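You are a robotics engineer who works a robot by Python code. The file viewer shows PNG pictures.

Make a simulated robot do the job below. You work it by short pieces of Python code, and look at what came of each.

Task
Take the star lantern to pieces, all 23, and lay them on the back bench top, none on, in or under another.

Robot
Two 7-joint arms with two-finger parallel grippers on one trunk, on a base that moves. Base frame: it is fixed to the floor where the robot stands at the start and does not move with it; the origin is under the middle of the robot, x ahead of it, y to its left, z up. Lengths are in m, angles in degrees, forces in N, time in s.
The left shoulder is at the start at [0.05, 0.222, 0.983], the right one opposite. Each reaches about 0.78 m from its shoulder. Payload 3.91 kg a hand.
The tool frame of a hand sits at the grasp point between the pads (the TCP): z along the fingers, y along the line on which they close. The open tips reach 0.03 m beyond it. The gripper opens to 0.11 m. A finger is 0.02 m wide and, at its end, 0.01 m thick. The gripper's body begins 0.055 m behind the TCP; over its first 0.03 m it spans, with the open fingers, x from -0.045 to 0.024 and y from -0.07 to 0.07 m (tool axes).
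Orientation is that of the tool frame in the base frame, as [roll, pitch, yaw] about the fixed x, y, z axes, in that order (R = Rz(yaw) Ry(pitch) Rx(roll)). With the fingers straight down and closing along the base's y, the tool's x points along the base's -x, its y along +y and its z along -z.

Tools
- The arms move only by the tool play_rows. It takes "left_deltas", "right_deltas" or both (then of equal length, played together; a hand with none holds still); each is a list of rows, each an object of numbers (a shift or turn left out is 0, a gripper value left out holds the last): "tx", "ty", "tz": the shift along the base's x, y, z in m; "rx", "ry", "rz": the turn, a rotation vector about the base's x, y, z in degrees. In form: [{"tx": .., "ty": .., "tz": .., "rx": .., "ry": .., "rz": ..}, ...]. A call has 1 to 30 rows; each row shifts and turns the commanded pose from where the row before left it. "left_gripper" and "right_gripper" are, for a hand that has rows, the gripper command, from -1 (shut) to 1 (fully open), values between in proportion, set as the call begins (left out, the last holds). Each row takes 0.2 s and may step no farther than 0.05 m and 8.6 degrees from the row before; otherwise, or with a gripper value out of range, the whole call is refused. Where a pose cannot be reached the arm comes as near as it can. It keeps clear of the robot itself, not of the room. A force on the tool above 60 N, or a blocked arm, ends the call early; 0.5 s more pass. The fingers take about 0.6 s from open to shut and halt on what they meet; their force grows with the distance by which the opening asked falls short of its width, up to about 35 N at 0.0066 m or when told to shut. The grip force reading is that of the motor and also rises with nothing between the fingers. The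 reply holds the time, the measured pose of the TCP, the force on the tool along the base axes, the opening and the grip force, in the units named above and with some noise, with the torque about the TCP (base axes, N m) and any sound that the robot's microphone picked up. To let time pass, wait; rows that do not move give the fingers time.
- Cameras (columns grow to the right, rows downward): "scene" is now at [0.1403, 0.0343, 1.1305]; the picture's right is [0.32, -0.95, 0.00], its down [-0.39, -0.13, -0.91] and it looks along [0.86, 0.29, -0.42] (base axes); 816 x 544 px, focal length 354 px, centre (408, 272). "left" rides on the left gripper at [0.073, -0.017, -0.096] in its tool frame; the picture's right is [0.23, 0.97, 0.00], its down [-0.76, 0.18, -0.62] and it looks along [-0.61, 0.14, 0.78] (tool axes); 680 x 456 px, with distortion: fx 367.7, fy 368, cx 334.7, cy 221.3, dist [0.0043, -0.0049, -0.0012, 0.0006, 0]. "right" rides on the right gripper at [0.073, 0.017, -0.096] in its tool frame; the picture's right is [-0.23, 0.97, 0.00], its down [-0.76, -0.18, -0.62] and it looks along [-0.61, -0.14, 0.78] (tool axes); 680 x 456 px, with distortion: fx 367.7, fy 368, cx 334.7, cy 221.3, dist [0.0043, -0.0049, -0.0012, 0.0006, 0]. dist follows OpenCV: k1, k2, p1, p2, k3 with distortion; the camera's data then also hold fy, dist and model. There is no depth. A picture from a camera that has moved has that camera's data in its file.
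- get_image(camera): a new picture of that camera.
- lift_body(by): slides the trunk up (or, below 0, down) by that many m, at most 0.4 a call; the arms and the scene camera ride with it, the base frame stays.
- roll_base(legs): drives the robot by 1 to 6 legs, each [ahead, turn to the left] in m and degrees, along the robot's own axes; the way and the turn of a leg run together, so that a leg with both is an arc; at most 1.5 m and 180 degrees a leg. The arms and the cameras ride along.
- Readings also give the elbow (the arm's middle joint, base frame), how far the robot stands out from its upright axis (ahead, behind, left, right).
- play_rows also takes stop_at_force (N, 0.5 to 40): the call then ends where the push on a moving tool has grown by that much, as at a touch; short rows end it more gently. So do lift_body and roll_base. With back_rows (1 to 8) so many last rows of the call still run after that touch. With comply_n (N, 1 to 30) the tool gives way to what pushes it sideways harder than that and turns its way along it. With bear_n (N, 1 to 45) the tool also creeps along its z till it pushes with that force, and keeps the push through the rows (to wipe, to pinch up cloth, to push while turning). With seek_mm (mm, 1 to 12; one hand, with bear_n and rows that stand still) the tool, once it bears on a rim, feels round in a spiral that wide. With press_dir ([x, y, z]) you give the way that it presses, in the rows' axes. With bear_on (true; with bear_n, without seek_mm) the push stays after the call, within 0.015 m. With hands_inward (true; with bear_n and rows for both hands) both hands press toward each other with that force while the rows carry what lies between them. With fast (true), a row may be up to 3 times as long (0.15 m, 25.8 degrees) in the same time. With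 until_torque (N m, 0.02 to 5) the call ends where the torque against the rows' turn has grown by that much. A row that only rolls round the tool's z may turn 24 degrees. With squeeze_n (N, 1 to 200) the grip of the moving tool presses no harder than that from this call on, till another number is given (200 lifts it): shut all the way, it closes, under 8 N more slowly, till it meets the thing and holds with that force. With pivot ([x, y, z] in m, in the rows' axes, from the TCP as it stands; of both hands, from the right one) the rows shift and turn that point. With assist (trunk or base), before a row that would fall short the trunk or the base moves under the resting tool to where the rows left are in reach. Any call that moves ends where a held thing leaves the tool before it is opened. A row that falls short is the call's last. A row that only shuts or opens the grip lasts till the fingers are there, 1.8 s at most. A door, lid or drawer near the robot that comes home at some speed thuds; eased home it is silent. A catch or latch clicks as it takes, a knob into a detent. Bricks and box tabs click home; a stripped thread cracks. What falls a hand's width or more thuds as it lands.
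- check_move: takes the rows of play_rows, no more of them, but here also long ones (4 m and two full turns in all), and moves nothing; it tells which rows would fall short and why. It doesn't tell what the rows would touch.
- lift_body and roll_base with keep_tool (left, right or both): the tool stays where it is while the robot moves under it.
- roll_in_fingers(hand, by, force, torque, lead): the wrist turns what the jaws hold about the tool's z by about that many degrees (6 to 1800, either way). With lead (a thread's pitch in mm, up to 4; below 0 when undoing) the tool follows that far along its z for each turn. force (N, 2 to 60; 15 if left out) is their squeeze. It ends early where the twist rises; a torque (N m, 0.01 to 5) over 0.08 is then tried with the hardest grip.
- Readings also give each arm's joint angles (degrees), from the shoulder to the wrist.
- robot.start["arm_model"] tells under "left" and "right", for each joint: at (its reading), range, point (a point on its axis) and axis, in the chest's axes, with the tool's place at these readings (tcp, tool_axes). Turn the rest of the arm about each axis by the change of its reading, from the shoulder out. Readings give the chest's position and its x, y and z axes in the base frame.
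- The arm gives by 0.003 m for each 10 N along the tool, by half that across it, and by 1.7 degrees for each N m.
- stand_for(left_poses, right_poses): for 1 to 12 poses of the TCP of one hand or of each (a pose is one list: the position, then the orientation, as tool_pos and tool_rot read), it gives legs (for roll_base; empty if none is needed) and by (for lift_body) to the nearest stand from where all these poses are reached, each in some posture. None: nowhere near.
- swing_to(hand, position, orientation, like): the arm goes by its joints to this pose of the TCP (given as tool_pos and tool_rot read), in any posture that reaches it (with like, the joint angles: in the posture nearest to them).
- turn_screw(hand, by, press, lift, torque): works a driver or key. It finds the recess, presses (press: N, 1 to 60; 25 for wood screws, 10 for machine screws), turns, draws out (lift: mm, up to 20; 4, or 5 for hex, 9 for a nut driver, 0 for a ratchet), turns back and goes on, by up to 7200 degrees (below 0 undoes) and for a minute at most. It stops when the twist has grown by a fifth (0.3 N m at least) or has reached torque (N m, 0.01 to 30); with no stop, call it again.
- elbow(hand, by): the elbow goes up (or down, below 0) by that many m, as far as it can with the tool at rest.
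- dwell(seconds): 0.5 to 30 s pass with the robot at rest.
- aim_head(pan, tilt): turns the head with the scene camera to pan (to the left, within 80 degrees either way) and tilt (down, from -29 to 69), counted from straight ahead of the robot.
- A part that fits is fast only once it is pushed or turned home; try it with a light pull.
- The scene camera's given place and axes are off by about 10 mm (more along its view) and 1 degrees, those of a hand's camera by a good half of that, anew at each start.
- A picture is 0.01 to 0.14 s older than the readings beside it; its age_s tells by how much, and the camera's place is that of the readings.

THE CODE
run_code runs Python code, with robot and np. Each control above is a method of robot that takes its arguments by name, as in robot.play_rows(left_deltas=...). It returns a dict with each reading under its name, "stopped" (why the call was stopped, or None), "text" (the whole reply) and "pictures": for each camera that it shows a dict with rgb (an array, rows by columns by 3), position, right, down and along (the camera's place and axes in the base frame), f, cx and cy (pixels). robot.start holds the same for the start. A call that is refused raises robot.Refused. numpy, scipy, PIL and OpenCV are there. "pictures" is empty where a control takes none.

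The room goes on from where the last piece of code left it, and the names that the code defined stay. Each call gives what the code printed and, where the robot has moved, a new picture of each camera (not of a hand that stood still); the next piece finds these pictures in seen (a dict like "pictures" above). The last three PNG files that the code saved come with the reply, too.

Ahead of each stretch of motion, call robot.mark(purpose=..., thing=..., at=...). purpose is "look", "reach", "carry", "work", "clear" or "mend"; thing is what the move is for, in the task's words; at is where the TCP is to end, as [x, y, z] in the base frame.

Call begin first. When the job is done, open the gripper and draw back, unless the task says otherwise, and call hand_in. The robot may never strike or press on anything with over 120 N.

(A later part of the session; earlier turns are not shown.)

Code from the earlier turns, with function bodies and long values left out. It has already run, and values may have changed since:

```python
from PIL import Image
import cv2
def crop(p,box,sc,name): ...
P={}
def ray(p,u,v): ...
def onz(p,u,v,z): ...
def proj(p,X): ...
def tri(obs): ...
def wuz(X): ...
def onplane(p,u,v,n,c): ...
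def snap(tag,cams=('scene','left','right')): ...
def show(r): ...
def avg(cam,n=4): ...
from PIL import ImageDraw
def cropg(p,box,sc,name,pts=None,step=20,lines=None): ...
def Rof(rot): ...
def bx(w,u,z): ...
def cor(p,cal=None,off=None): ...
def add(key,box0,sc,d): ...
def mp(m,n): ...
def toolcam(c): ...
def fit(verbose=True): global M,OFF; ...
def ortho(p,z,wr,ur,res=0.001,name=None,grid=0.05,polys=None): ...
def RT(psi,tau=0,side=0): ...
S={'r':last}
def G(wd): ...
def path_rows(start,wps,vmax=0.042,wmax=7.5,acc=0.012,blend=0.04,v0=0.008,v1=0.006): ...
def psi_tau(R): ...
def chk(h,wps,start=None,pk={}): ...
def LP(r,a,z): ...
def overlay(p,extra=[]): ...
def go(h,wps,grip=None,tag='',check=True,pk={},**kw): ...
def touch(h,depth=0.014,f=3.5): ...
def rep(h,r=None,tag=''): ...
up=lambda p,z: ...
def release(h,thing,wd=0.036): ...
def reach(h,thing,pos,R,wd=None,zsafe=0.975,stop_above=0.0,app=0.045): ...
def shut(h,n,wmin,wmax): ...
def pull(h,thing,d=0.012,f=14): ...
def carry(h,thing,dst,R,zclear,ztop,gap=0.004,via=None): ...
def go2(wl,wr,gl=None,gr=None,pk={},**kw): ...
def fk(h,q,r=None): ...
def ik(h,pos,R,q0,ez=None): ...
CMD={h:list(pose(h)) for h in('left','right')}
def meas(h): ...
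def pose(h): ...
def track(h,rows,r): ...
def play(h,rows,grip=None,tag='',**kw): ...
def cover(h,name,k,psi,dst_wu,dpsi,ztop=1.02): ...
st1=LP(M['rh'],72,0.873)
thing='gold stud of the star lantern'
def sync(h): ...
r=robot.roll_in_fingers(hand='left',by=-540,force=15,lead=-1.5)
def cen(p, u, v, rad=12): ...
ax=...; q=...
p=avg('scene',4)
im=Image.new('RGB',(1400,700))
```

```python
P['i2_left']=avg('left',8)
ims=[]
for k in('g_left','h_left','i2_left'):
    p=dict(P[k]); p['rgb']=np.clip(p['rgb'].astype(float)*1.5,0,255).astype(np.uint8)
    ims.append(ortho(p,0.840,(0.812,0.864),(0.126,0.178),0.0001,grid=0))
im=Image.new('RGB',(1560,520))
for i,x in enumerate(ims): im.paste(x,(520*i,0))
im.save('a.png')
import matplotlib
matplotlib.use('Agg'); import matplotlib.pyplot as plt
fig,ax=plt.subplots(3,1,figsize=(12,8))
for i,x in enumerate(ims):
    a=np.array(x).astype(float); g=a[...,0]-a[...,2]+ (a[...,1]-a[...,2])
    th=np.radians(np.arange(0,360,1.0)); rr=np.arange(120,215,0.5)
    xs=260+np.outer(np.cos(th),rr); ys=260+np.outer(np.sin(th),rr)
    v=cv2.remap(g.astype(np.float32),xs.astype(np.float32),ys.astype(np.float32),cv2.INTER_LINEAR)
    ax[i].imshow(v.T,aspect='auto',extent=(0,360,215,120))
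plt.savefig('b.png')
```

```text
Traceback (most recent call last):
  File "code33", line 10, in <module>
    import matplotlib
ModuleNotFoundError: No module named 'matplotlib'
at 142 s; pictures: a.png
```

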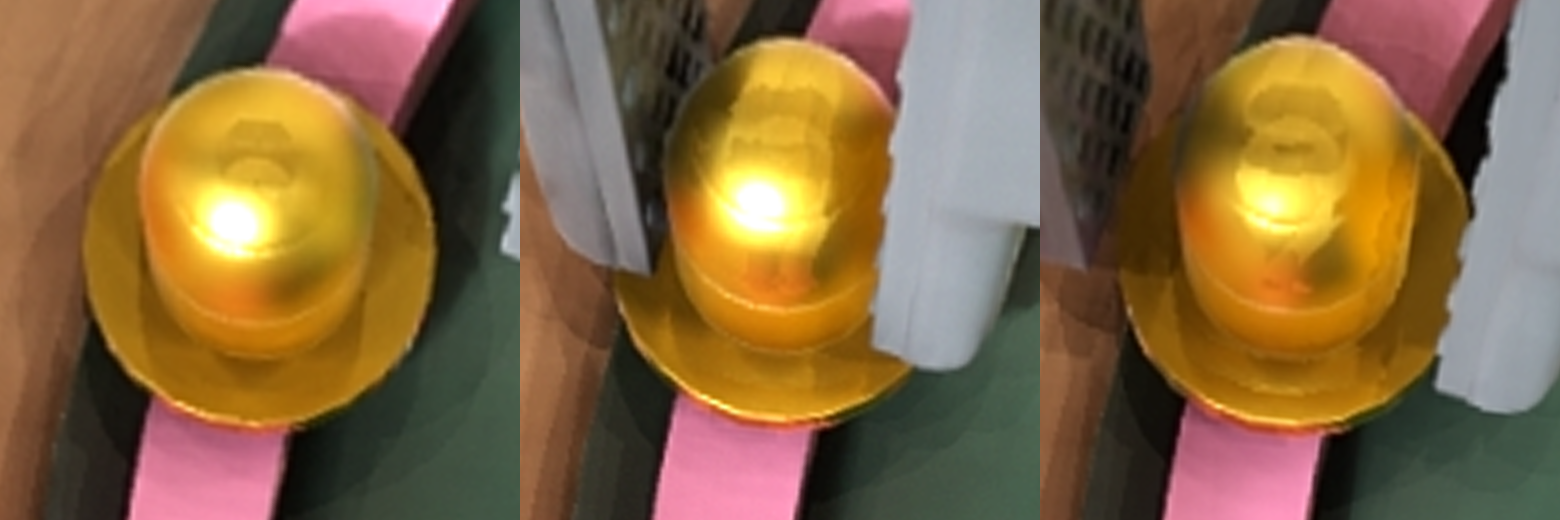

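```python
robot.mark(purpose="work",thing=thing,at=list(st1))
go('left',[(bx(0.8388,0.152,0.8735),RT(-18),0.01)],tag='centre',check=False)
shut('left',200,0.017,0.026); print(S['r']['left_moment'])
P['k0']=avg('left',4)
r=play('left',[{'rz':5}]*7,tag='twist',until_torque=0.3); print(r['left_moment'],r['stopped'])
P['k1']=avg('left',4)
ims=[]
for k in('k0','k1'):
    p=dict(P[k]); p['rgb']=np.clip(p['rgb'].astype(float)*1.5,0,255).astype(np.uint8)
    ims.append(cropg(p,(300,100,400,200),8,None,step=0))
im=Image.new('RGB',(1600,800))
for i,x in enumerate(ims): im.paste(x,(800*i,0))
im.save('a.png')
```

```text
centre l t 142.5 [0.8375 0.153  0.8742] [-18.0, 0.0, 0.2] F [-0.7, 0.7, 2.2] w 0.0335 gf 0.0 elb [0.61 0.33 1.02] j567 [59.9, -100.1, 22.8]  
shut l t 143.1 [0.8375 0.1526 0.8742] [-18.1, -0.0, 0.1] F [0.8, -1.1, -0.6] w 0.021 gf 34.7 elb [0.61 0.33 1.02] j567 [59.9, -100.1, 22.8]  
[0.01, 0.02, -0.02]
twist l t 145.7 [0.8375 0.1532 0.8742] [16.8, 0.0, 0.1] F [0.1, 0.4, 0.0] w 0.021 gf 35.4 elb [0.6  0.32 1.01] j567 [55.5, -102.9, 55.8]  
[0.02, 0.02, -0.16] None
at 146 s; pictures: scene, left, a.png
```

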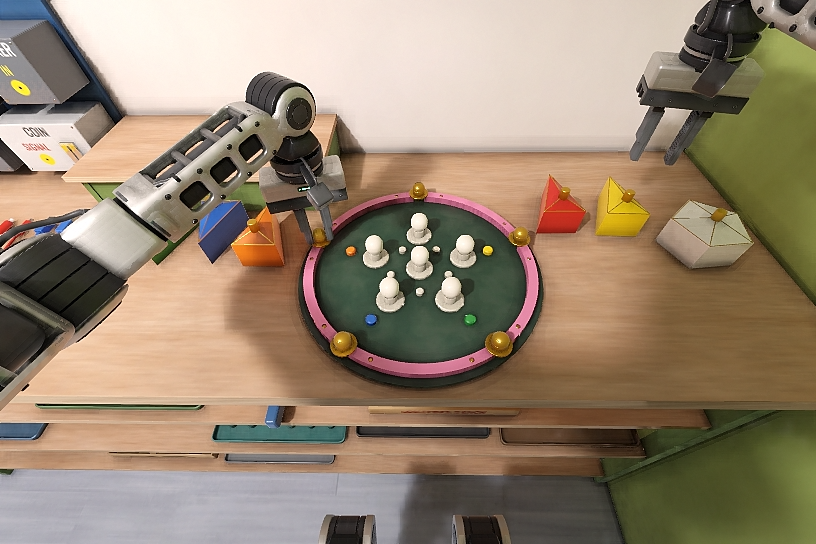

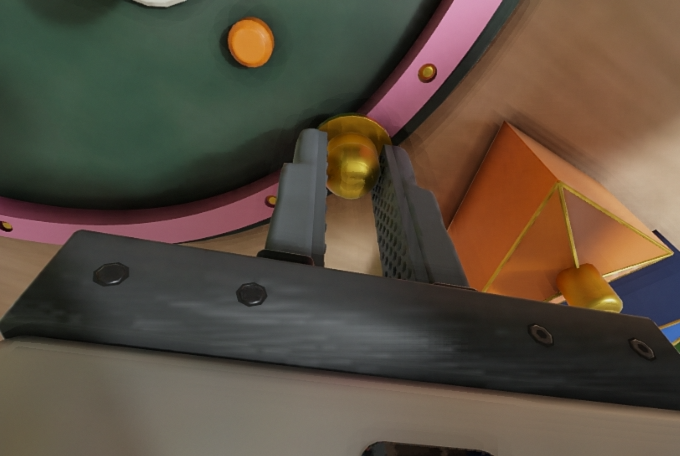

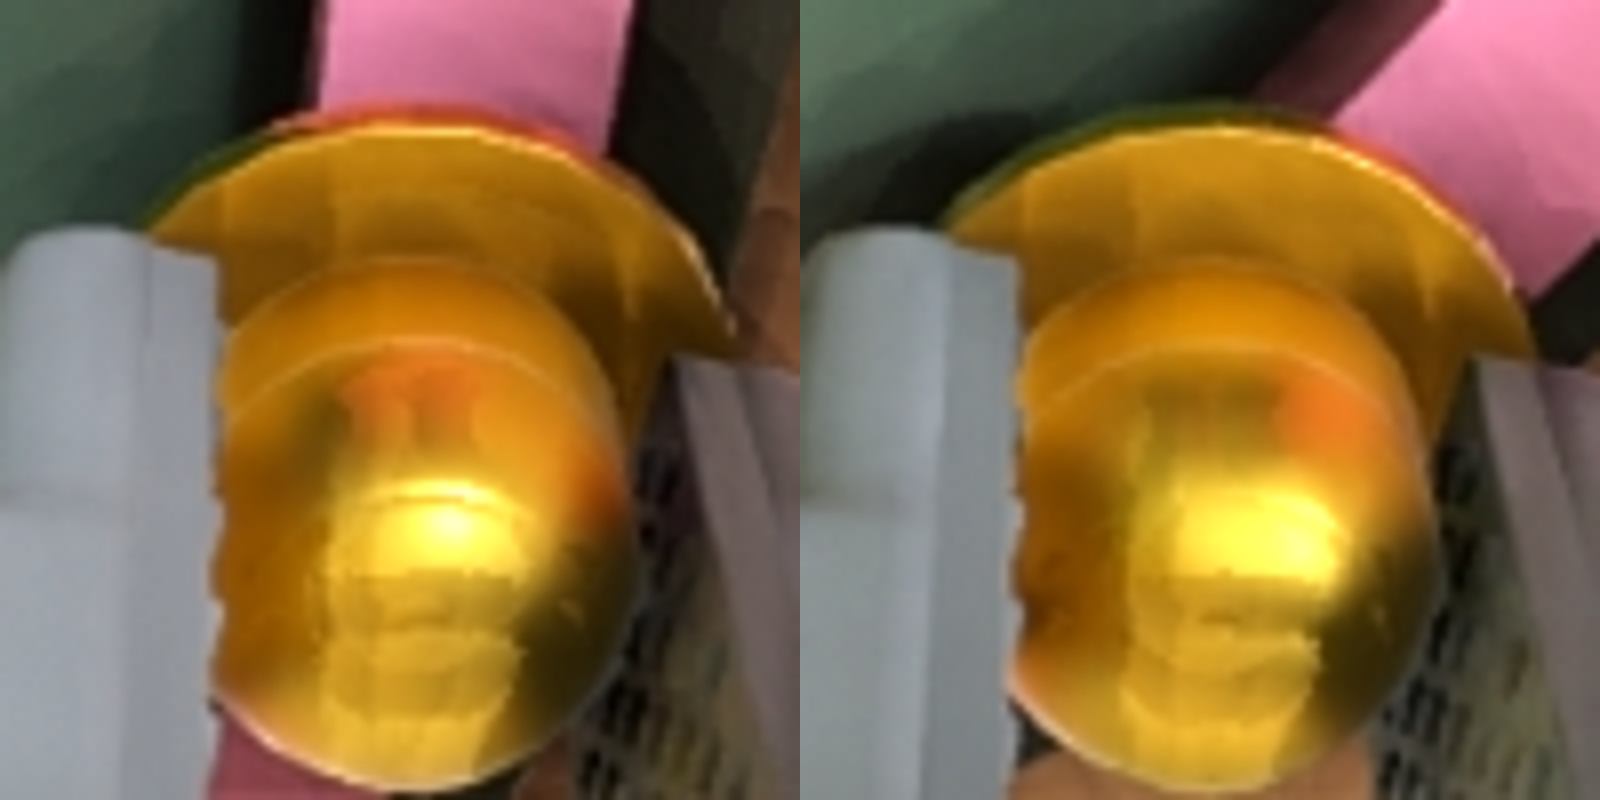

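```python
def edge(k,a0=-60,a1=60):
    p=P[k]; q=cor(p); T=np.array(p['position'])
    return p,q
def plot(series,name,W_=1400,H_=260):
    im=Image.new('RGB',(W_,H_*len(series)),'white'); d=ImageDraw.Draw(im)
    for i,(lab,x,y,yr) in enumerate(series):
        pts=[((a-x[0])/(x[-1]-x[0])*W_,H_*i+H_/2-b/yr*H_/2) for a,b in zip(x,y)]; d.line(pts,fill='black'); d.text((5,H_*i+5),lab,fill='red')
        for t in range(int(np.ceil(x[0]/10))*10,int(x[-1]),10):
            X=(t-x[0])/(x[-1]-x[0])*W_; d.line([(X,H_*i),(X,H_*i+H_)],fill=(220,220,220)); d.text((X+2,H_*i+H_-12),str(t),fill='blue')
    im.save(name)
ser=[]
for k,psi in (('g_left',-18),('h_left',-18),('i2_left',-18.5),('k0',-18),('k1',16.8)):
    p=P[k]; q=cor(p); c=bx(0.838,0.1522,0.840)
    th=np.arange(-55,56,1.0); rr=np.arange(0.0135,0.0205,0.00005); ang=np.radians(th+psi+180+20)
    X=c+np.stack([np.outer(np.cos(ang),rr),np.outer(np.sin(ang),rr),np.zeros((len(th),len(rr)))],-1)
    uv=proj(q,X.reshape(-1,3)).reshape(len(th),len(rr),2).astype(np.float32)
    a=p['rgb'].astype(np.float32); g=a[...,1]-a[...,2]
    v=cv2.remap(g,uv[...,0],uv[...,1],cv2.INTER_CUBIC); v=cv2.GaussianBlur(v,(0,0),sigmaX=3,sigmaY=1)
    dv=-np.gradient(v,axis=1); e=[]
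    for row in dv:
        j=np.argmax(row[5:-5])+5; wv=np.clip(row[max(j-8,0):j+9],0,None)**2; e.append((rr[max(j-8,0):j+9]*wv).sum()/wv.sum())
    e=np.array(e); Am=np.stack([np.ones_like(th),np.cos(np.radians(th)),np.sin(np.radians(th))],1); e=e-Am@np.linalg.lstsq(Am,e,rcond=None)[0]
    ser.append((k,th,e*1000,0.5))
plot(ser,'a.png',H_=190)
```

```text
at 146 s; pictures: a.png
```

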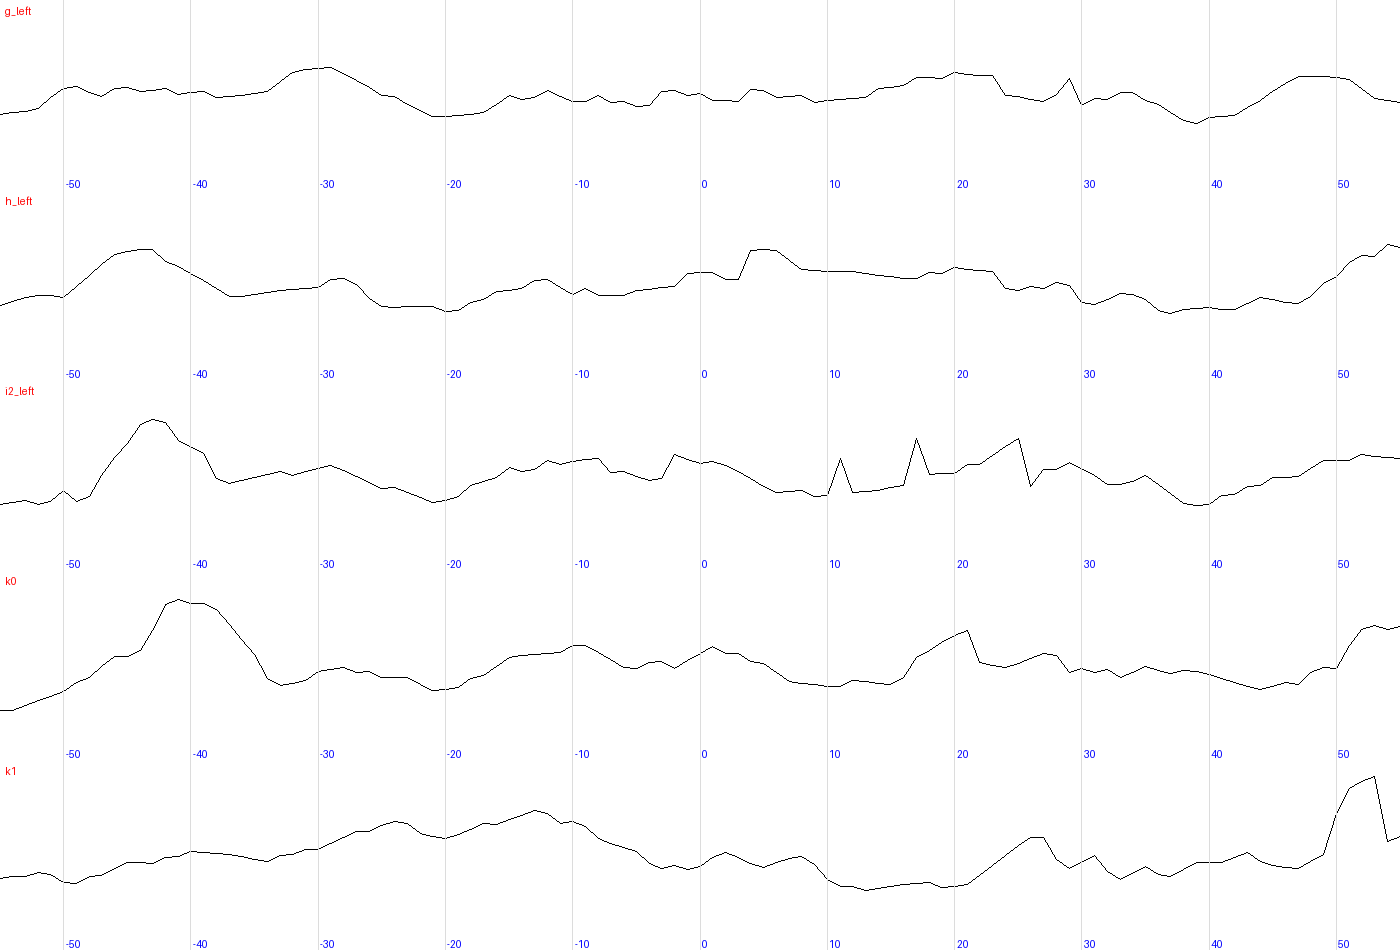

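```python
r=play('left',[{'rz':7.5,'tz':0.0001}]*7,tag='twist',until_torque=0.45); print(r['left_moment'],r['stopped'])
r=play('left',[{'rz':7.5,'tz':0.0001}]*7,tag='twist',until_torque=0.45); print(r['left_moment'],r['stopped'])
P['k2']=avg('left',4)
cropg(P['k2'],(200,0,500,260),4,'a.png',step=20)
```

```text
twist l t 148.6 [0.8381 0.1543 0.8738] [69.4, 0.2, 0.2] F [-2.5, 1.0, 1.1] w 0.0205 gf 34.7 elb [0.6  0.31 0.99] j567 [48.8, -106.7, 105.5]  
[-0.16, 0.16, -0.09] None
twist l t 149.4 [0.8381 0.1543 0.8738] [76.3, -0.3, 0.2] F [0.1, -1.0, 0.0] w 0.0205 gf 34.8 elb [0.6  0.3  0.99] j567 [47.7, -107.4, 111.5] STOP stopped in row 3 (left hand): the torque grew by the amount asked; the 
[0.04, 0.0, 0.05] stopped in row 3 (left hand): the torque grew by the amount asked; the commanded pose is now the measured one
at 149 s; pictures: scene, left, a.png
```

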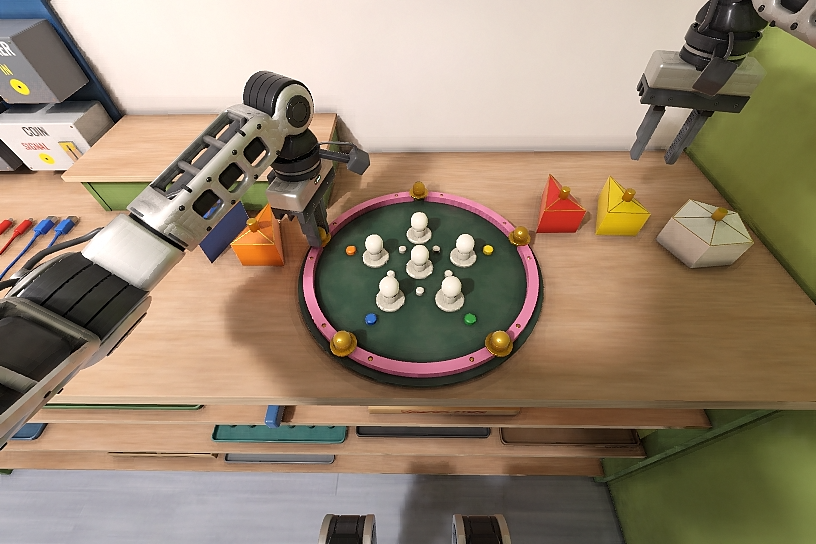

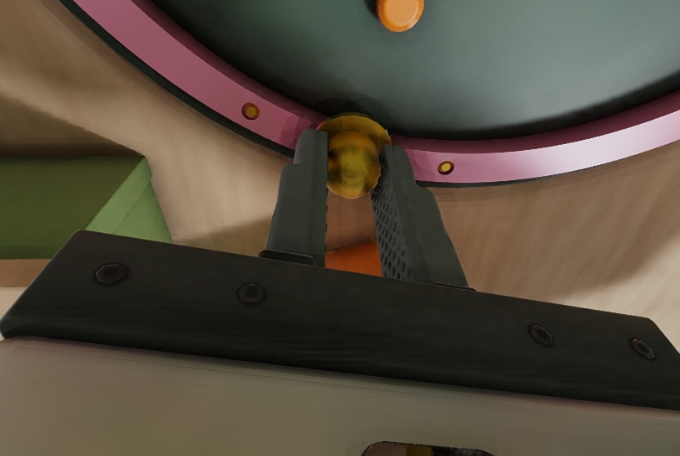

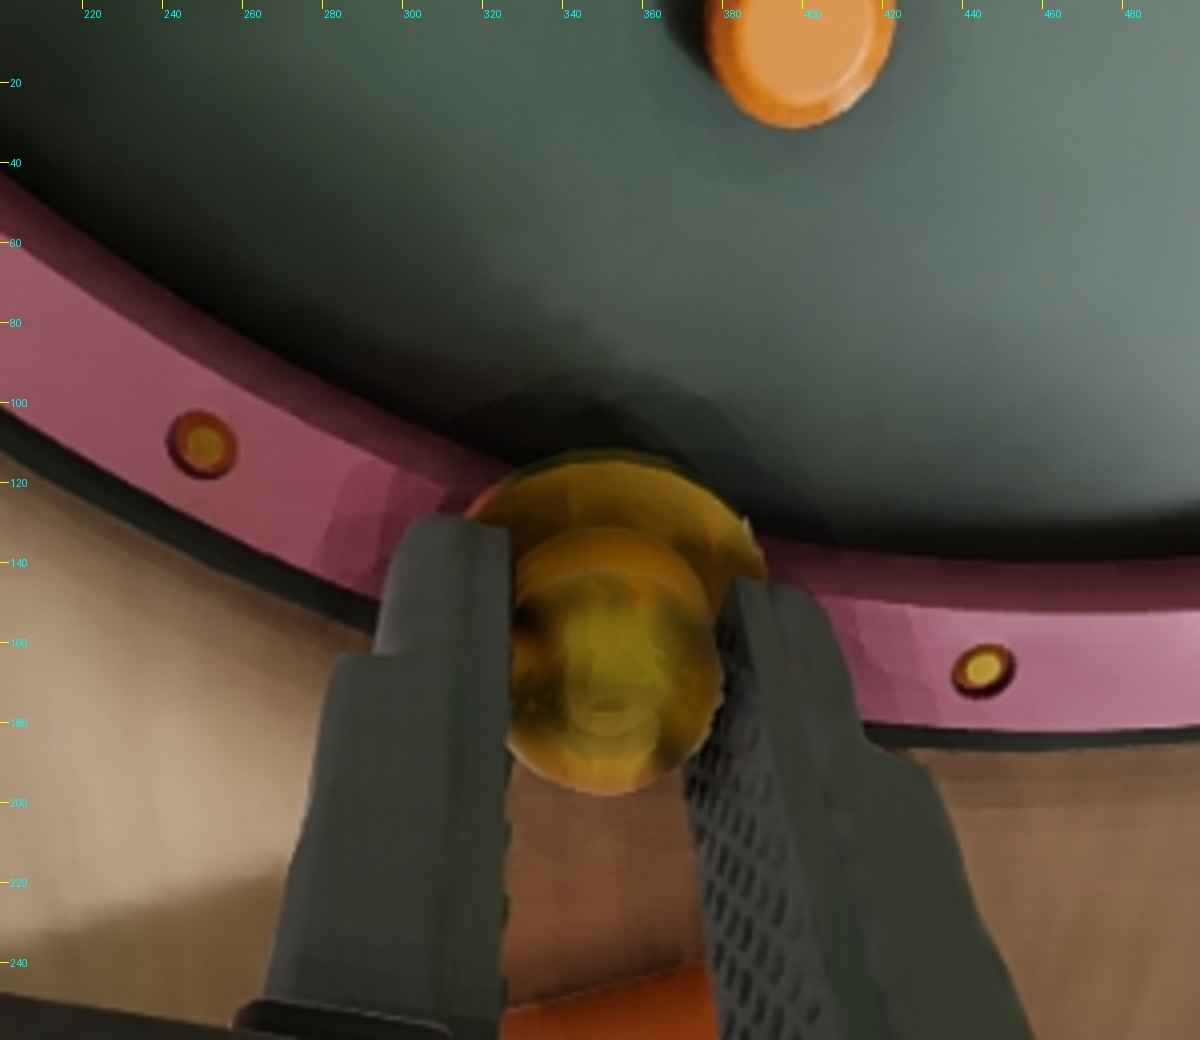

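```python
def go2(wl,wr,gl=None,gr=None,pk={},**kw):
    rl=path_rows(pose('left'),wl,**pk); rr=path_rows(pose('right'),wr,**pk)
    n=max(len(rl),len(rr)); assert n<=30,n
    rl+= [{}]*(n-len(rl)); rr+=[{}]*(n-len(rr))
    t=robot.check_move(left_deltas=rl,right_deltas=rr)['text']; assert 'every row is in reach' in t and 'short' not in t,t
    a=dict(left_deltas=rl,right_deltas=rr)
    if gl is not None: a['left_gripper']=G(gl)
    if gr is not None: a['right_gripper']=G(gr)
    r=robot.play_rows(**a,**kw); S['r']=r; track('left',rl,r); track('right',rr,r); rep('left');rep('right'); return r
def ringfit(p,holes):
    q=cor(p); return [(n,wuz(onz(q,*uv,M['zh'])-mp(M,n))) for n,uv in holes.items()]
print(ringfit(P['k2'],{('h-',1):(249.7,110.3),('h+',1):(445,166.7)}))
p=avg('scene',4); cropg(p,(295,175,550,395),5.5,'a.png',step=0,pts=overlay(p))
```

```text
[(('h-', 1), array([-0.0024,  0.0036,  0.    ])), (('h+', 1), array([-0.0032,  0.0039,  0.    ]))]
at 149 s; pictures: a.png
```

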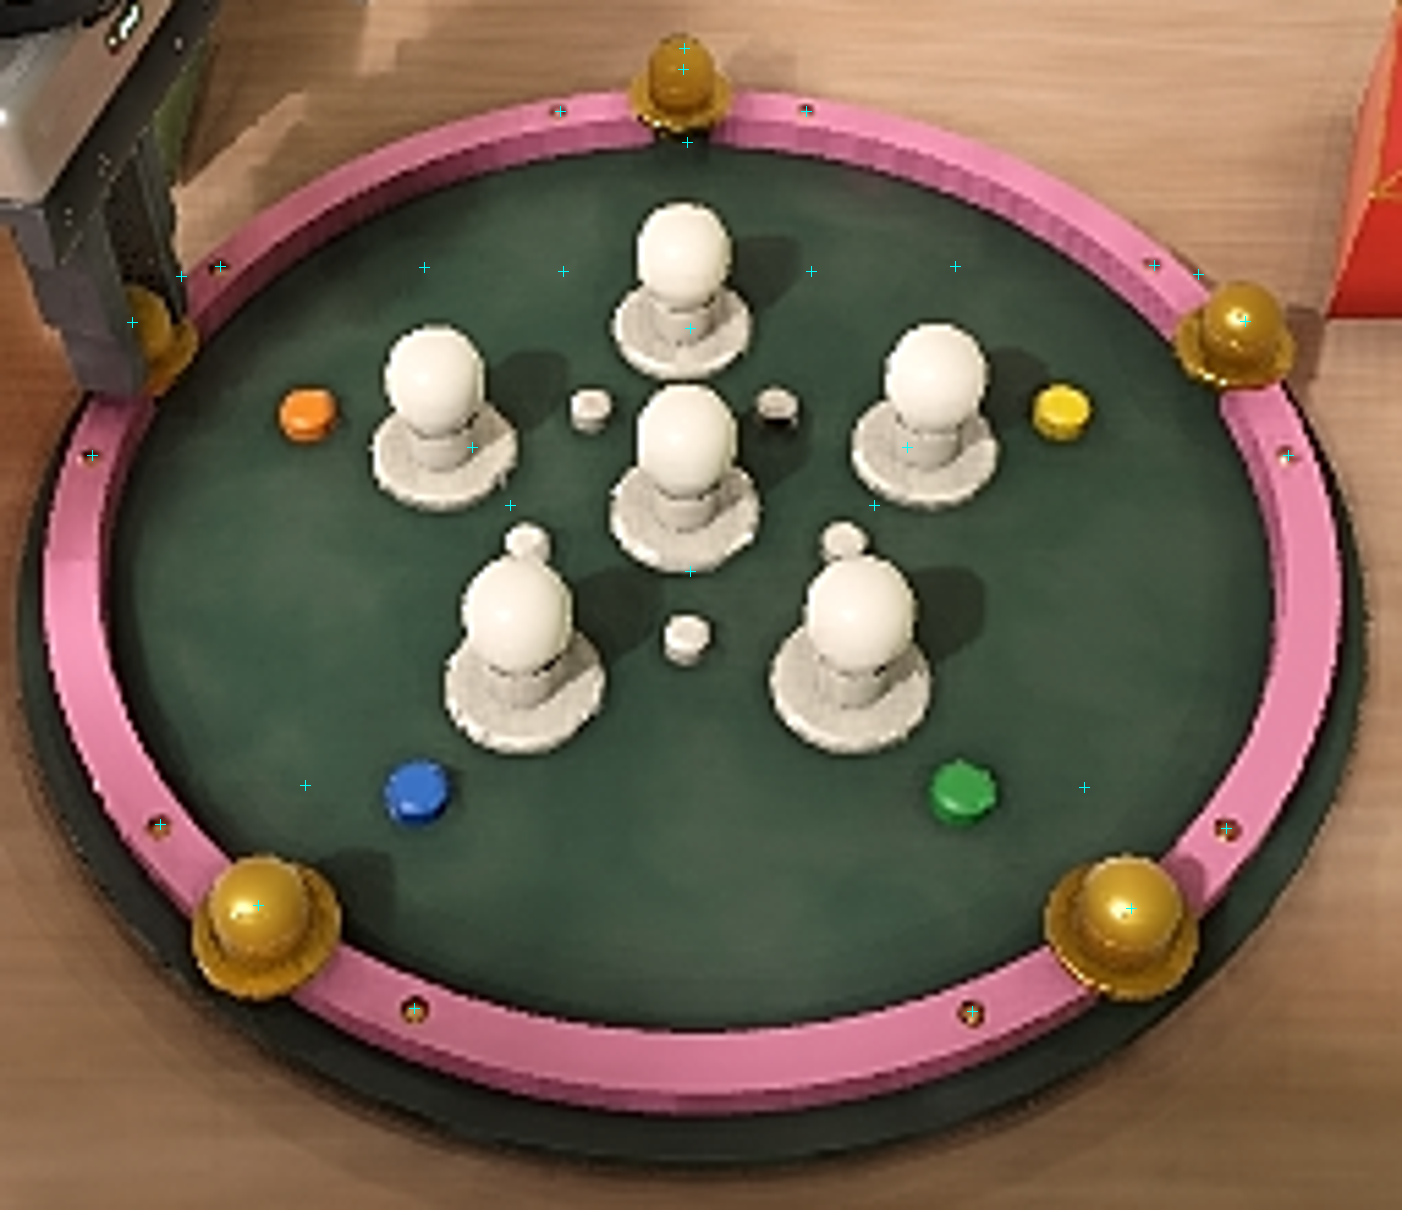

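```python
sync('left')
cen0=LP(0,0,0.856)
robot.mark(purpose="reach",thing="base board of the star lantern",at=list(cen0))
play('left',[{}],grip=G(0.038),tag='open')
pr,Rr=pose('right')
go2([(bx(0.839,0.1525,0.8745),RT(-70))],[(up(cen0,0.98),RT(0)),(up(cen0,0.915),RT(0))],gr=0.051,pk=dict(wmax=8.4))
p=avg('right',3); P['l_right']=p
cropg(p,(0,0,680,330),2.3,'a.png',pts=overlay(p,[LP(0,0,0.828)]),step=0)
```

```text
open l t 150.0 [0.8381 0.1543 0.8738] [75.7, -0.2, 0.2] F [-0.6, 0.1, 0.9] w 0.0379 gf 0.1 elb [0.6  0.3  0.99] j567 [47.8, -107.4, 111.0]  
 l t 154.5 [0.8389 0.1505 0.8746] [-70.4, 0.3, -0.2] F [-0.1, -0.4, -0.5] w 0.0379 gf 0.0 elb [0.61 0.33 1.03] j567 [64.0, -97.8, -28.4]  
 r t 154.5 [ 0.7837 -0.0098  0.9155] [0.1, 0.3, -0.2] F [-0.9, 0.2, -0.6] w 0.0508 gf 0.0 elb [ 0.65 -0.27  1.11] j567 [-97.5, 90.4, -113.2]
at 155 s; pictures: scene, right, left, a.png
```

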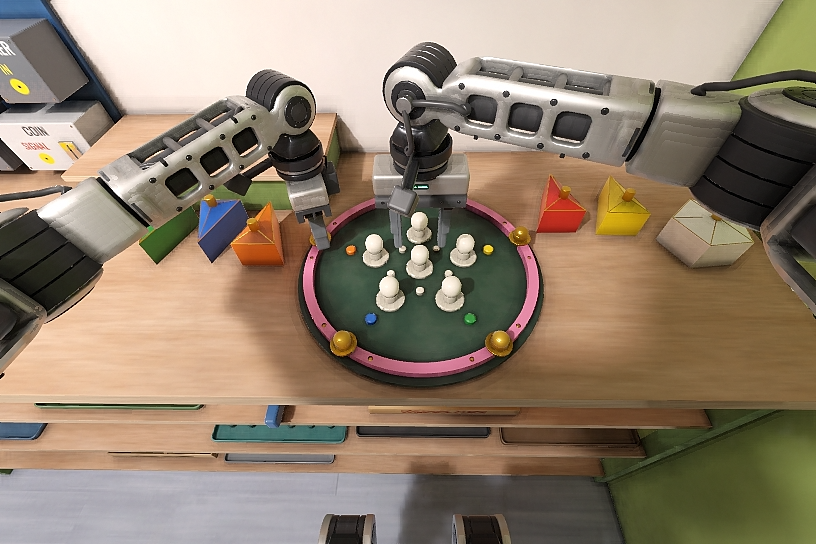

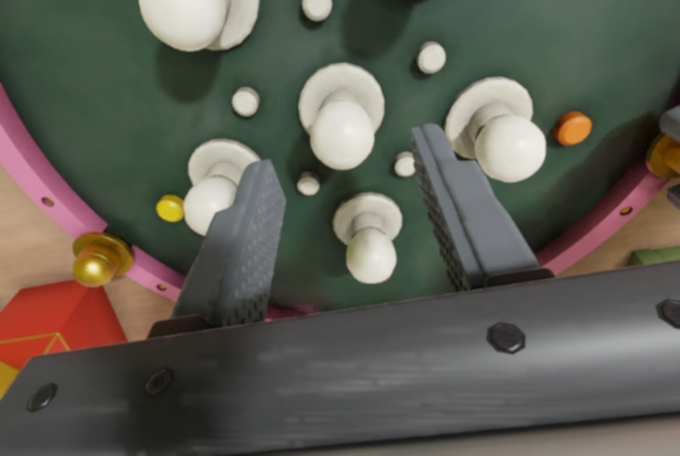

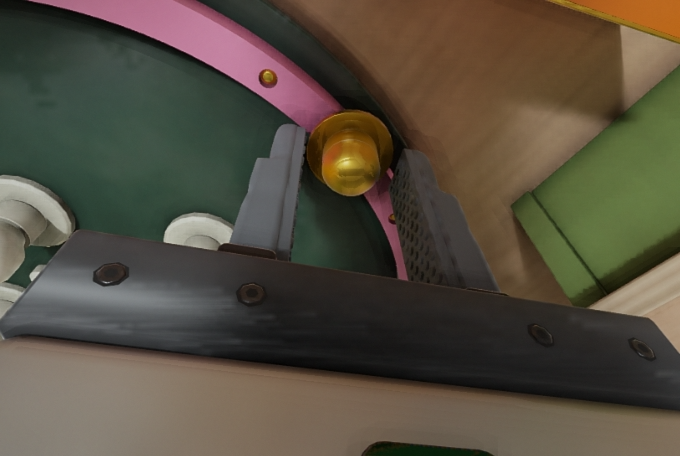

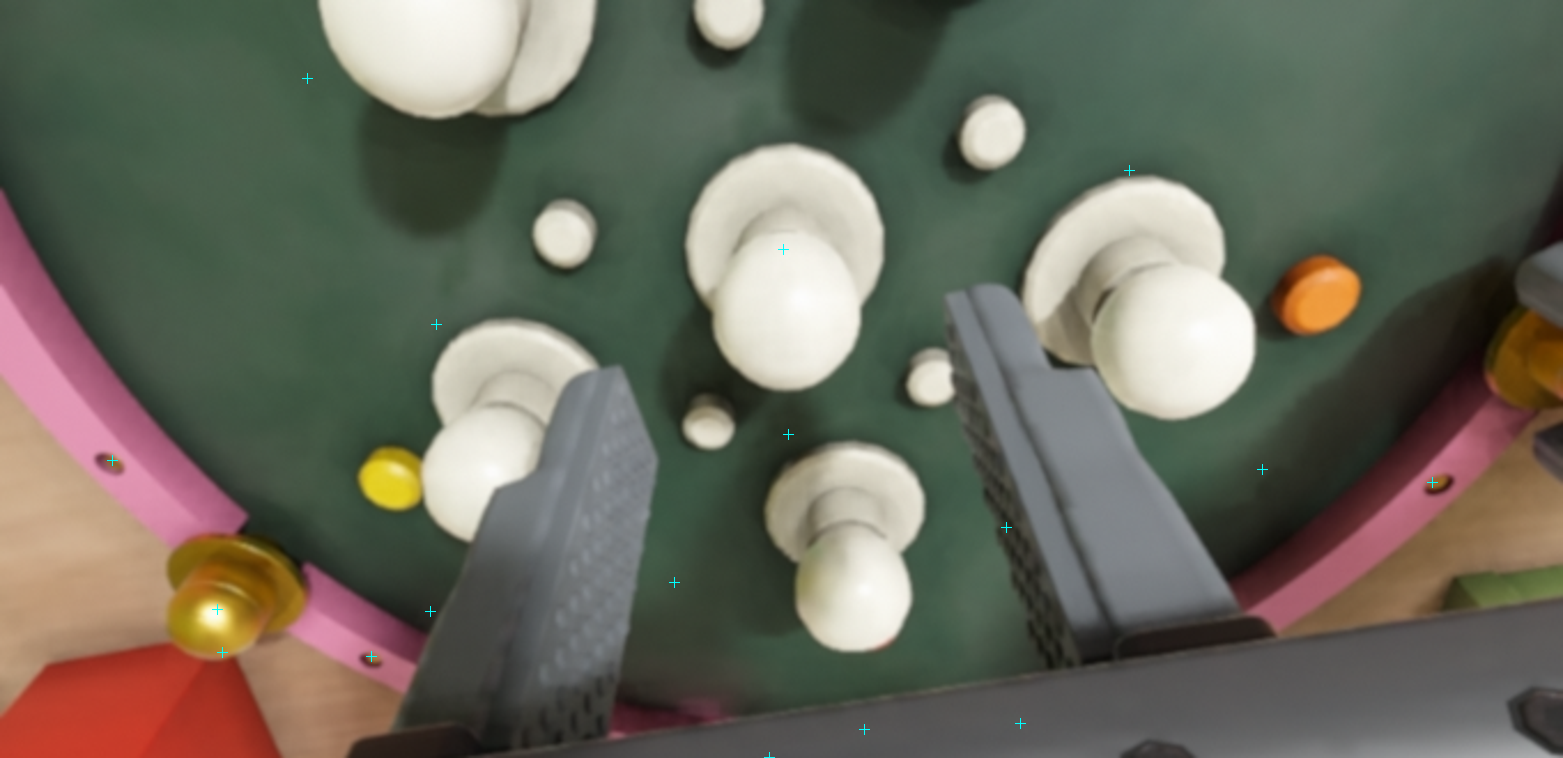

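```python
go('right',[(up(cen0,0.860),RT(0),0.02)],tag='down')
robot.mark(purpose="work",thing="base board of the star lantern",at=list(cen0))
r=robot.play_rows(right_deltas=[{}]*3,bear_n=25,bear_on=True); S['r']=r; rep('right')
robot.mark(purpose="work",thing=thing,at=list(st1+[0,0,0.015]))
shut('left',200,0.017,0.026); z0=meas('left')[0][2]; rep('right')
r=play('left',[{'tz':0.003}]*5,tag='pull',stop_at_force=18); rep('right')
```

```text
down r t 155.8 [ 0.7841 -0.0111  0.8607] [0.1, 0.3, -0.2] F [-0.6, -0.7, 0.4] w 0.0508 gf 0.1 elb [ 0.65 -0.26  1.08] j567 [-101.3, 85.0, -114.4]  
 r t 156.6 [ 0.7858 -0.0099  0.8573] [0.0, -0.0, -0.1] F [-2.6, -4.6, 24.3] w 0.0506 gf 0.0 elb [ 0.65 -0.26  1.08] j567 [-101.2, 84.7, -115.2]  
shut l t 157.3 [0.838  0.1522 0.8753] [-70.3, 0.3, 0.2] F [0.9, 0.8, 0.0] w 0.0207 gf 35.1 elb [0.61 0.33 1.03] j567 [63.8, -97.6, -28.4]  
 r t 157.3 [ 0.7858 -0.0099  0.8573] [0.0, -0.0, -0.1] F [-3.5, -5.2, 26.3] w 0.0506 gf 0.1 elb [ 0.65 -0.26  1.08] j567 [-101.2, 84.7, -115.2]  
pull l t 159.3 [0.8383 0.1512 0.8888] [-70.2, 0.3, -0.0] F [0.1, -0.5, 0.0] w 0.0207 gf 34.9 elb [0.62 0.33 1.04] j567 [64.5, -99.3, -28.2]  ['heard: pop']
 r t 159.3 [ 0.7858 -0.0099  0.8573] [0.0, -0.0, -0.1] F [-3.0, -6.4, 25.5] w 0.0506 gf 0.1 elb [ 0.65 -0.26  1.08] j567 [-101.2, 84.7, -115.2]  ['heard: pop']
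at 159 s; pictures: scene, right, left
```

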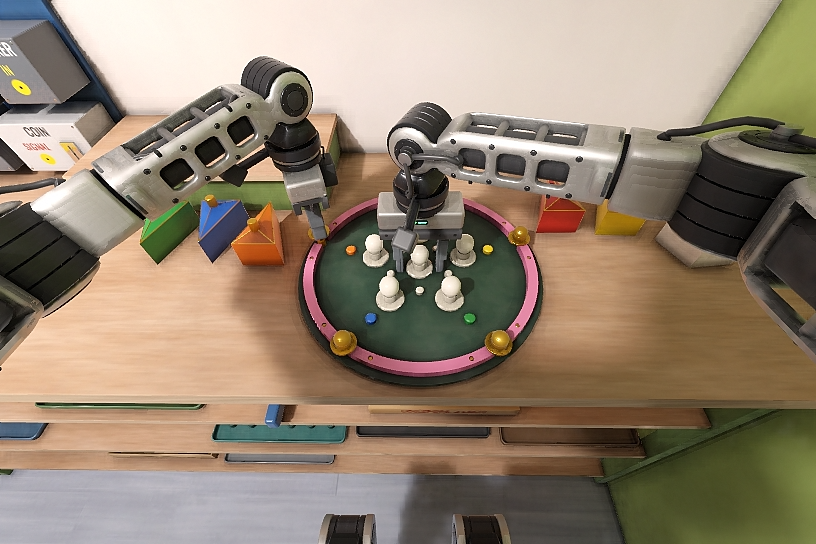

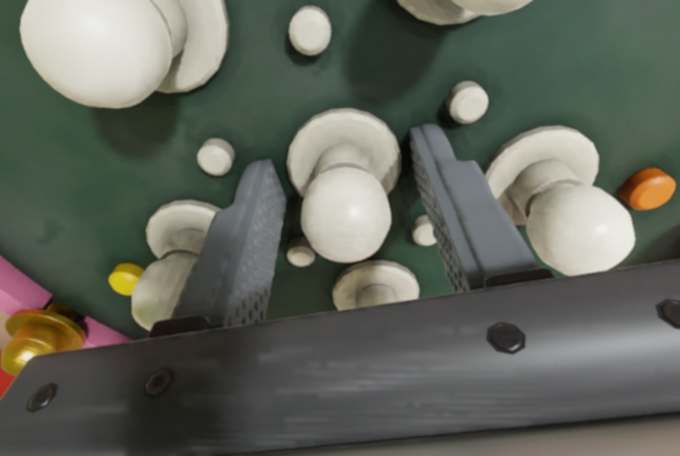

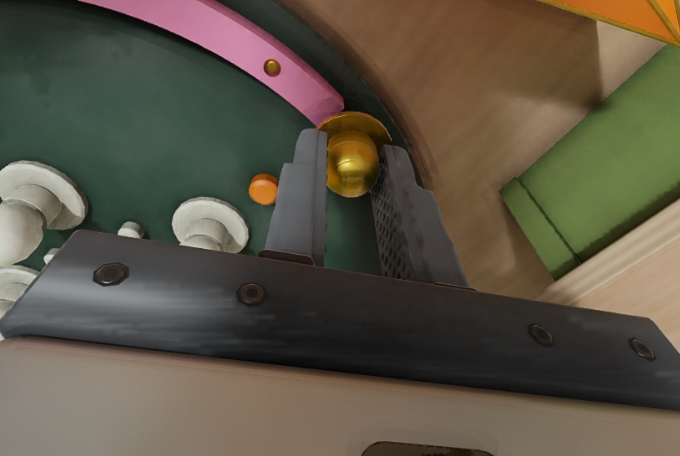

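```python
p0,Rp=pose('left'); dst=bx(0.745,0.235,0.867)
robot.mark(purpose="carry",thing=thing,at=list(dst))
go('left',[(up(p0,0.945),Rp),(up(dst,0.94),RT(-30)),(up(dst,0.91),RT(-25))],tag='carry',pk=dict(blend=0.025)); rep('right')
p=avg('scene',5); P['m_scene']=p
u,v=proj(cor(p),up(dst,0.875))[0].astype(int)
im=Image.new('RGB',(1400,700)); im.paste(cropg(p,(u-35,v-35,u+35,v+35),10,None,step=10),(0,0)); im.paste(cropg(p,(295,210,345,260),14,None,step=10),(700,0)); im.save('a.png')
```

```text
carry l t 161.8 [0.744  0.2363 0.9093] [-25.3, 0.4, 0.3] F [-0.1, -0.1, -0.4] w 0.0207 gf 35.1 elb [0.54 0.44 1.06] j567 [73.6, -99.8, 23.9]  
 r t 161.8 [ 0.7858 -0.0099  0.8573] [0.0, -0.0, -0.1] F [-3.6, -6.1, 25.0] w 0.0506 gf 0.1 elb [ 0.65 -0.26  1.08] j567 [-101.3, 84.5, -115.2]
at 162 s; pictures: scene, left, a.png
```

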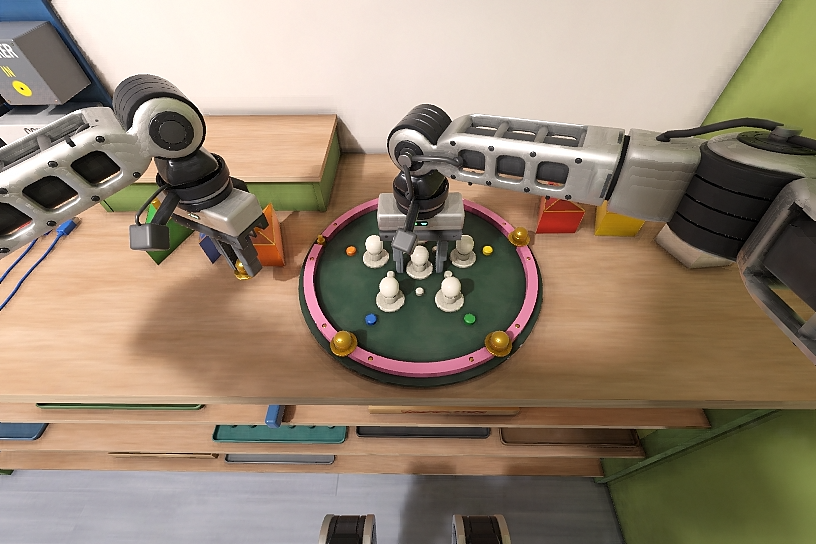

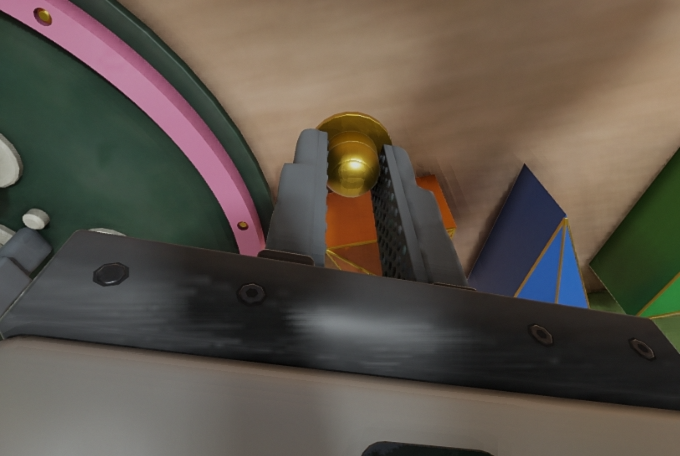

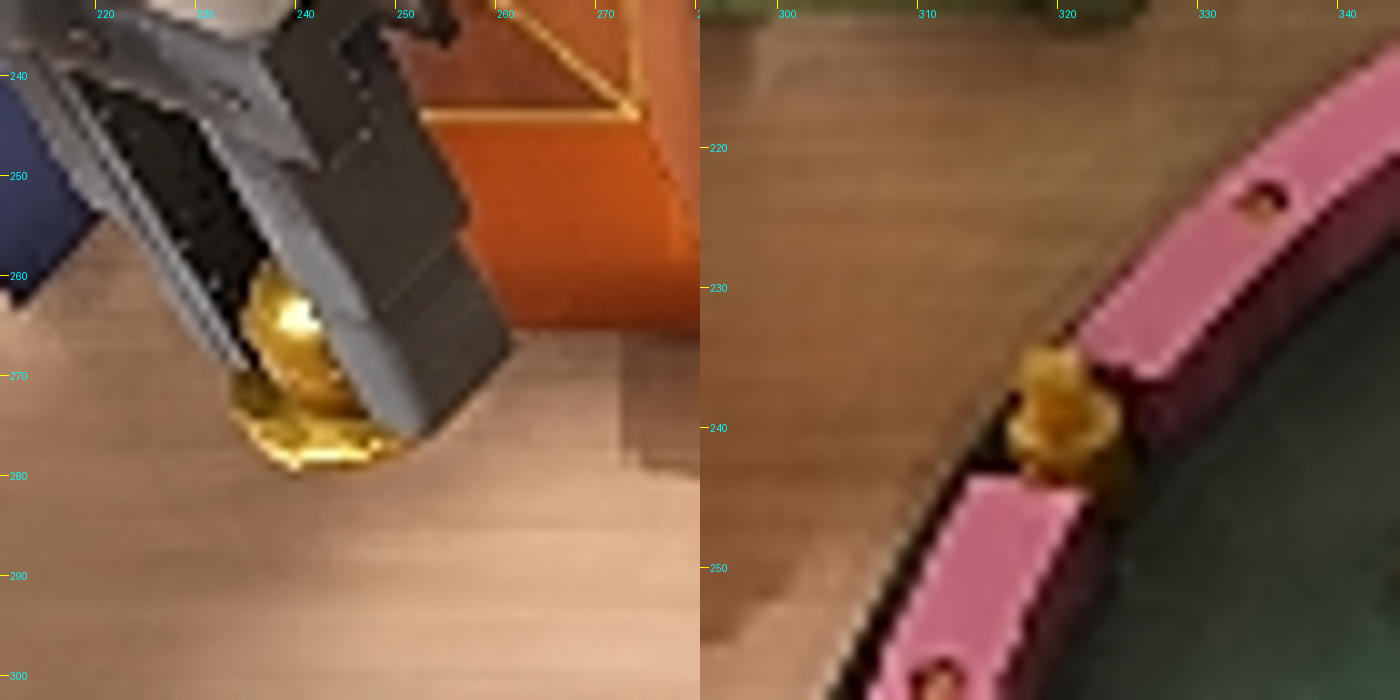

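```python
dst=bx(0.75,0.235,0.8565)
go('left',[(dst+[0,0,0.005],RT(-25),0.02)],tag='lower')
touch('left',0.012)
release('left',thing,0.042)
st2=LP(M['rh'],144,0.874)
reach('left',thing,st2,RT(-50),zsafe=0.915,app=0.03,stop_above=0.025); rep('right')
p=avg('left',2); P['n_left']=p
q=cor(p); cropg(p,(150,0,550,260),3,'a.png',pts=overlay(p),step=20)
```

```text
lower l t 162.9 [0.7512 0.2346 0.8605] [-25.3, -0.0, 0.2] F [0.2, -1.0, 0.3] w 0.0207 gf 34.5 elb [0.54 0.43 1.04] j567 [70.2, -93.5, 21.9]  
touch l t 164.6 [0.7508 0.2342 0.8549] [-25.3, -0.0, 0.1] F [0.3, -0.3, -0.4] w 0.0207 gf 35.4 elb [0.55 0.43 1.04] j567 [69.6, -92.8, 21.9] STOP stopped in row 6 (left hand): the force on the tool changed by as much 
open l t 165.3 [0.7501 0.2353 0.8542] [-25.3, 0.2, 0.2] F [1.1, -0.1, 0.2] w 0.0419 gf 0.1 elb [0.54 0.43 1.04] j567 [69.5, -92.7, 21.9]  
reach l t 167.6 [0.6475 0.0897 0.8979] [-50.0, 0.0, 0.2] F [0.5, -0.3, -0.2] w 0.0419 gf 0.0 elb [0.6  0.37 1.05] j567 [73.8, -99.0, 33.8]  
 r t 167.6 [ 0.7858 -0.0099  0.8573] [0.0, -0.0, -0.1] F [-2.7, -5.6, 25.0] w 0.0506 gf 0.1 elb [ 0.65 -0.26  1.08] j567 [-101.2, 84.6, -115.2]
at 168 s; pictures: scene, left, a.png
```

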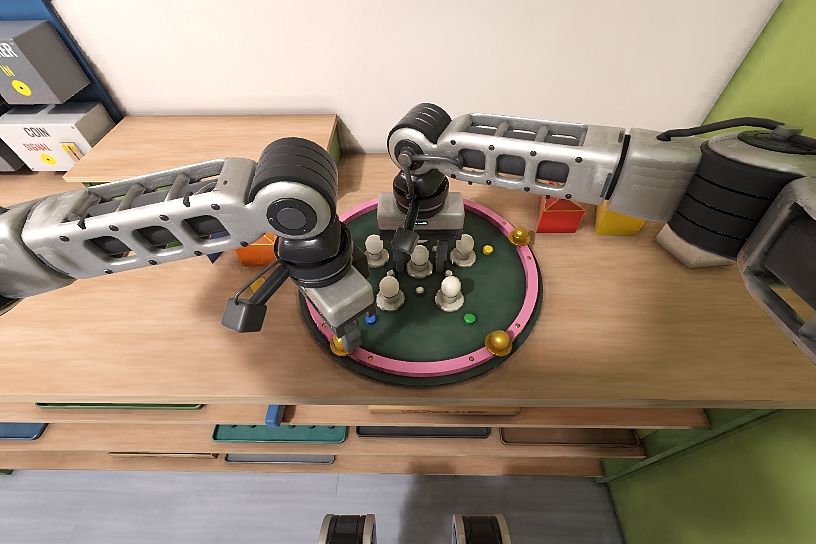

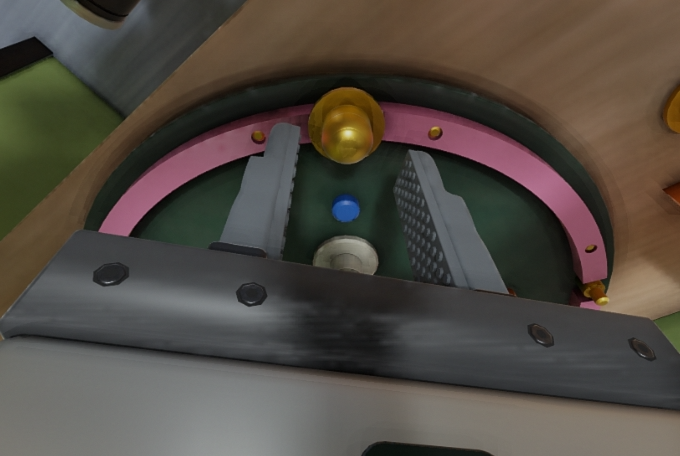

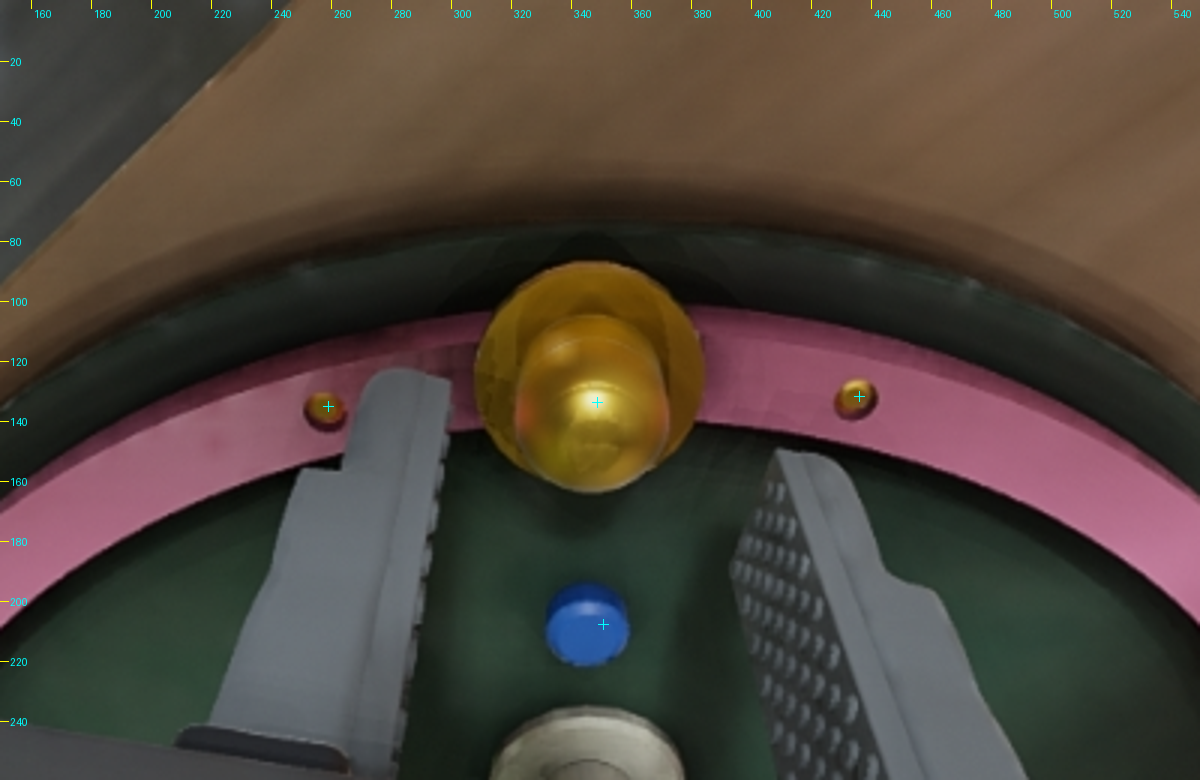

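```python
go('left',[(st2,RT(-50),0.018)],tag='down')
shut('left',200,0.017,0.026); z0=meas('left')[0][2]
robot.mark(purpose="work",thing=thing,at=list(st2+[0,0,0.015]))
r=play('left',[{'tz':0.003}]*5,tag='pull',stop_at_force=11)
if r['stopped']:
    r=play('left',[{'tz':0.003}]*5,tag='pull2',stop_at_force=18)
assert 'pop' in r['text'] and not r['stopped']
carry('left',thing,bx(0.75,0.29,z0-0.020),RT(-35),0.90,0.935)
touch('left',0.010); rep('right')
```

```text
down l t 168.5 [0.6474 0.0911 0.8727] [-50.0, 0.0, 0.1] F [-0.2, 0.4, -0.3] w 0.0419 gf 0.0 elb [0.59 0.37 1.04] j567 [70.0, -96.4, 32.7]  
shut l t 169.1 [0.6466 0.0909 0.8754] [-50.2, 0.3, 0.1] F [1.2, -4.2, 4.7] w 0.0209 gf 35.4 elb [0.59 0.37 1.04] j567 [70.2, -96.4, 32.7]  
pull l t 170.5 [0.6485 0.0911 0.8877] [-50.1, -0.1, 0.0] F [0.0, 0.8, 1.5] w 0.0209 gf 35.2 elb [0.6  0.37 1.04] j567 [72.3, -98.0, 33.1]  ['heard: pop']
carry l t 173.1 [0.7496 0.2888 0.8588] [-35.1, -0.1, 0.1] F [0.2, 0.0, -0.3] w 0.0209 gf 35.2 elb [0.52 0.46 1.06] j567 [75.0, -87.6, 5.1]  
touch l t 174.4 [0.749  0.2908 0.8543] [-35.1, -0.2, 0.1] F [-1.0, -0.3, 0.5] w 0.0209 gf 34.9 elb [0.52 0.46 1.06] j567 [74.6, -87.2, 5.2] STOP stopped in row 4 (left hand): the force on the tool changed by as much 
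 r t 174.4 [ 0.786  -0.0097  0.8573] [0.0, -0.0, -0.1] F [-3.2, -5.5, 25.2] w 0.0506 gf 0.1 elb [ 0.65 -0.26  1.08] j567 [-101.2, 84.6, -115.1] STOP stopped in row 4 (left hand): the force on the tool changed by as much
at 174 s; pictures: scene, left
```

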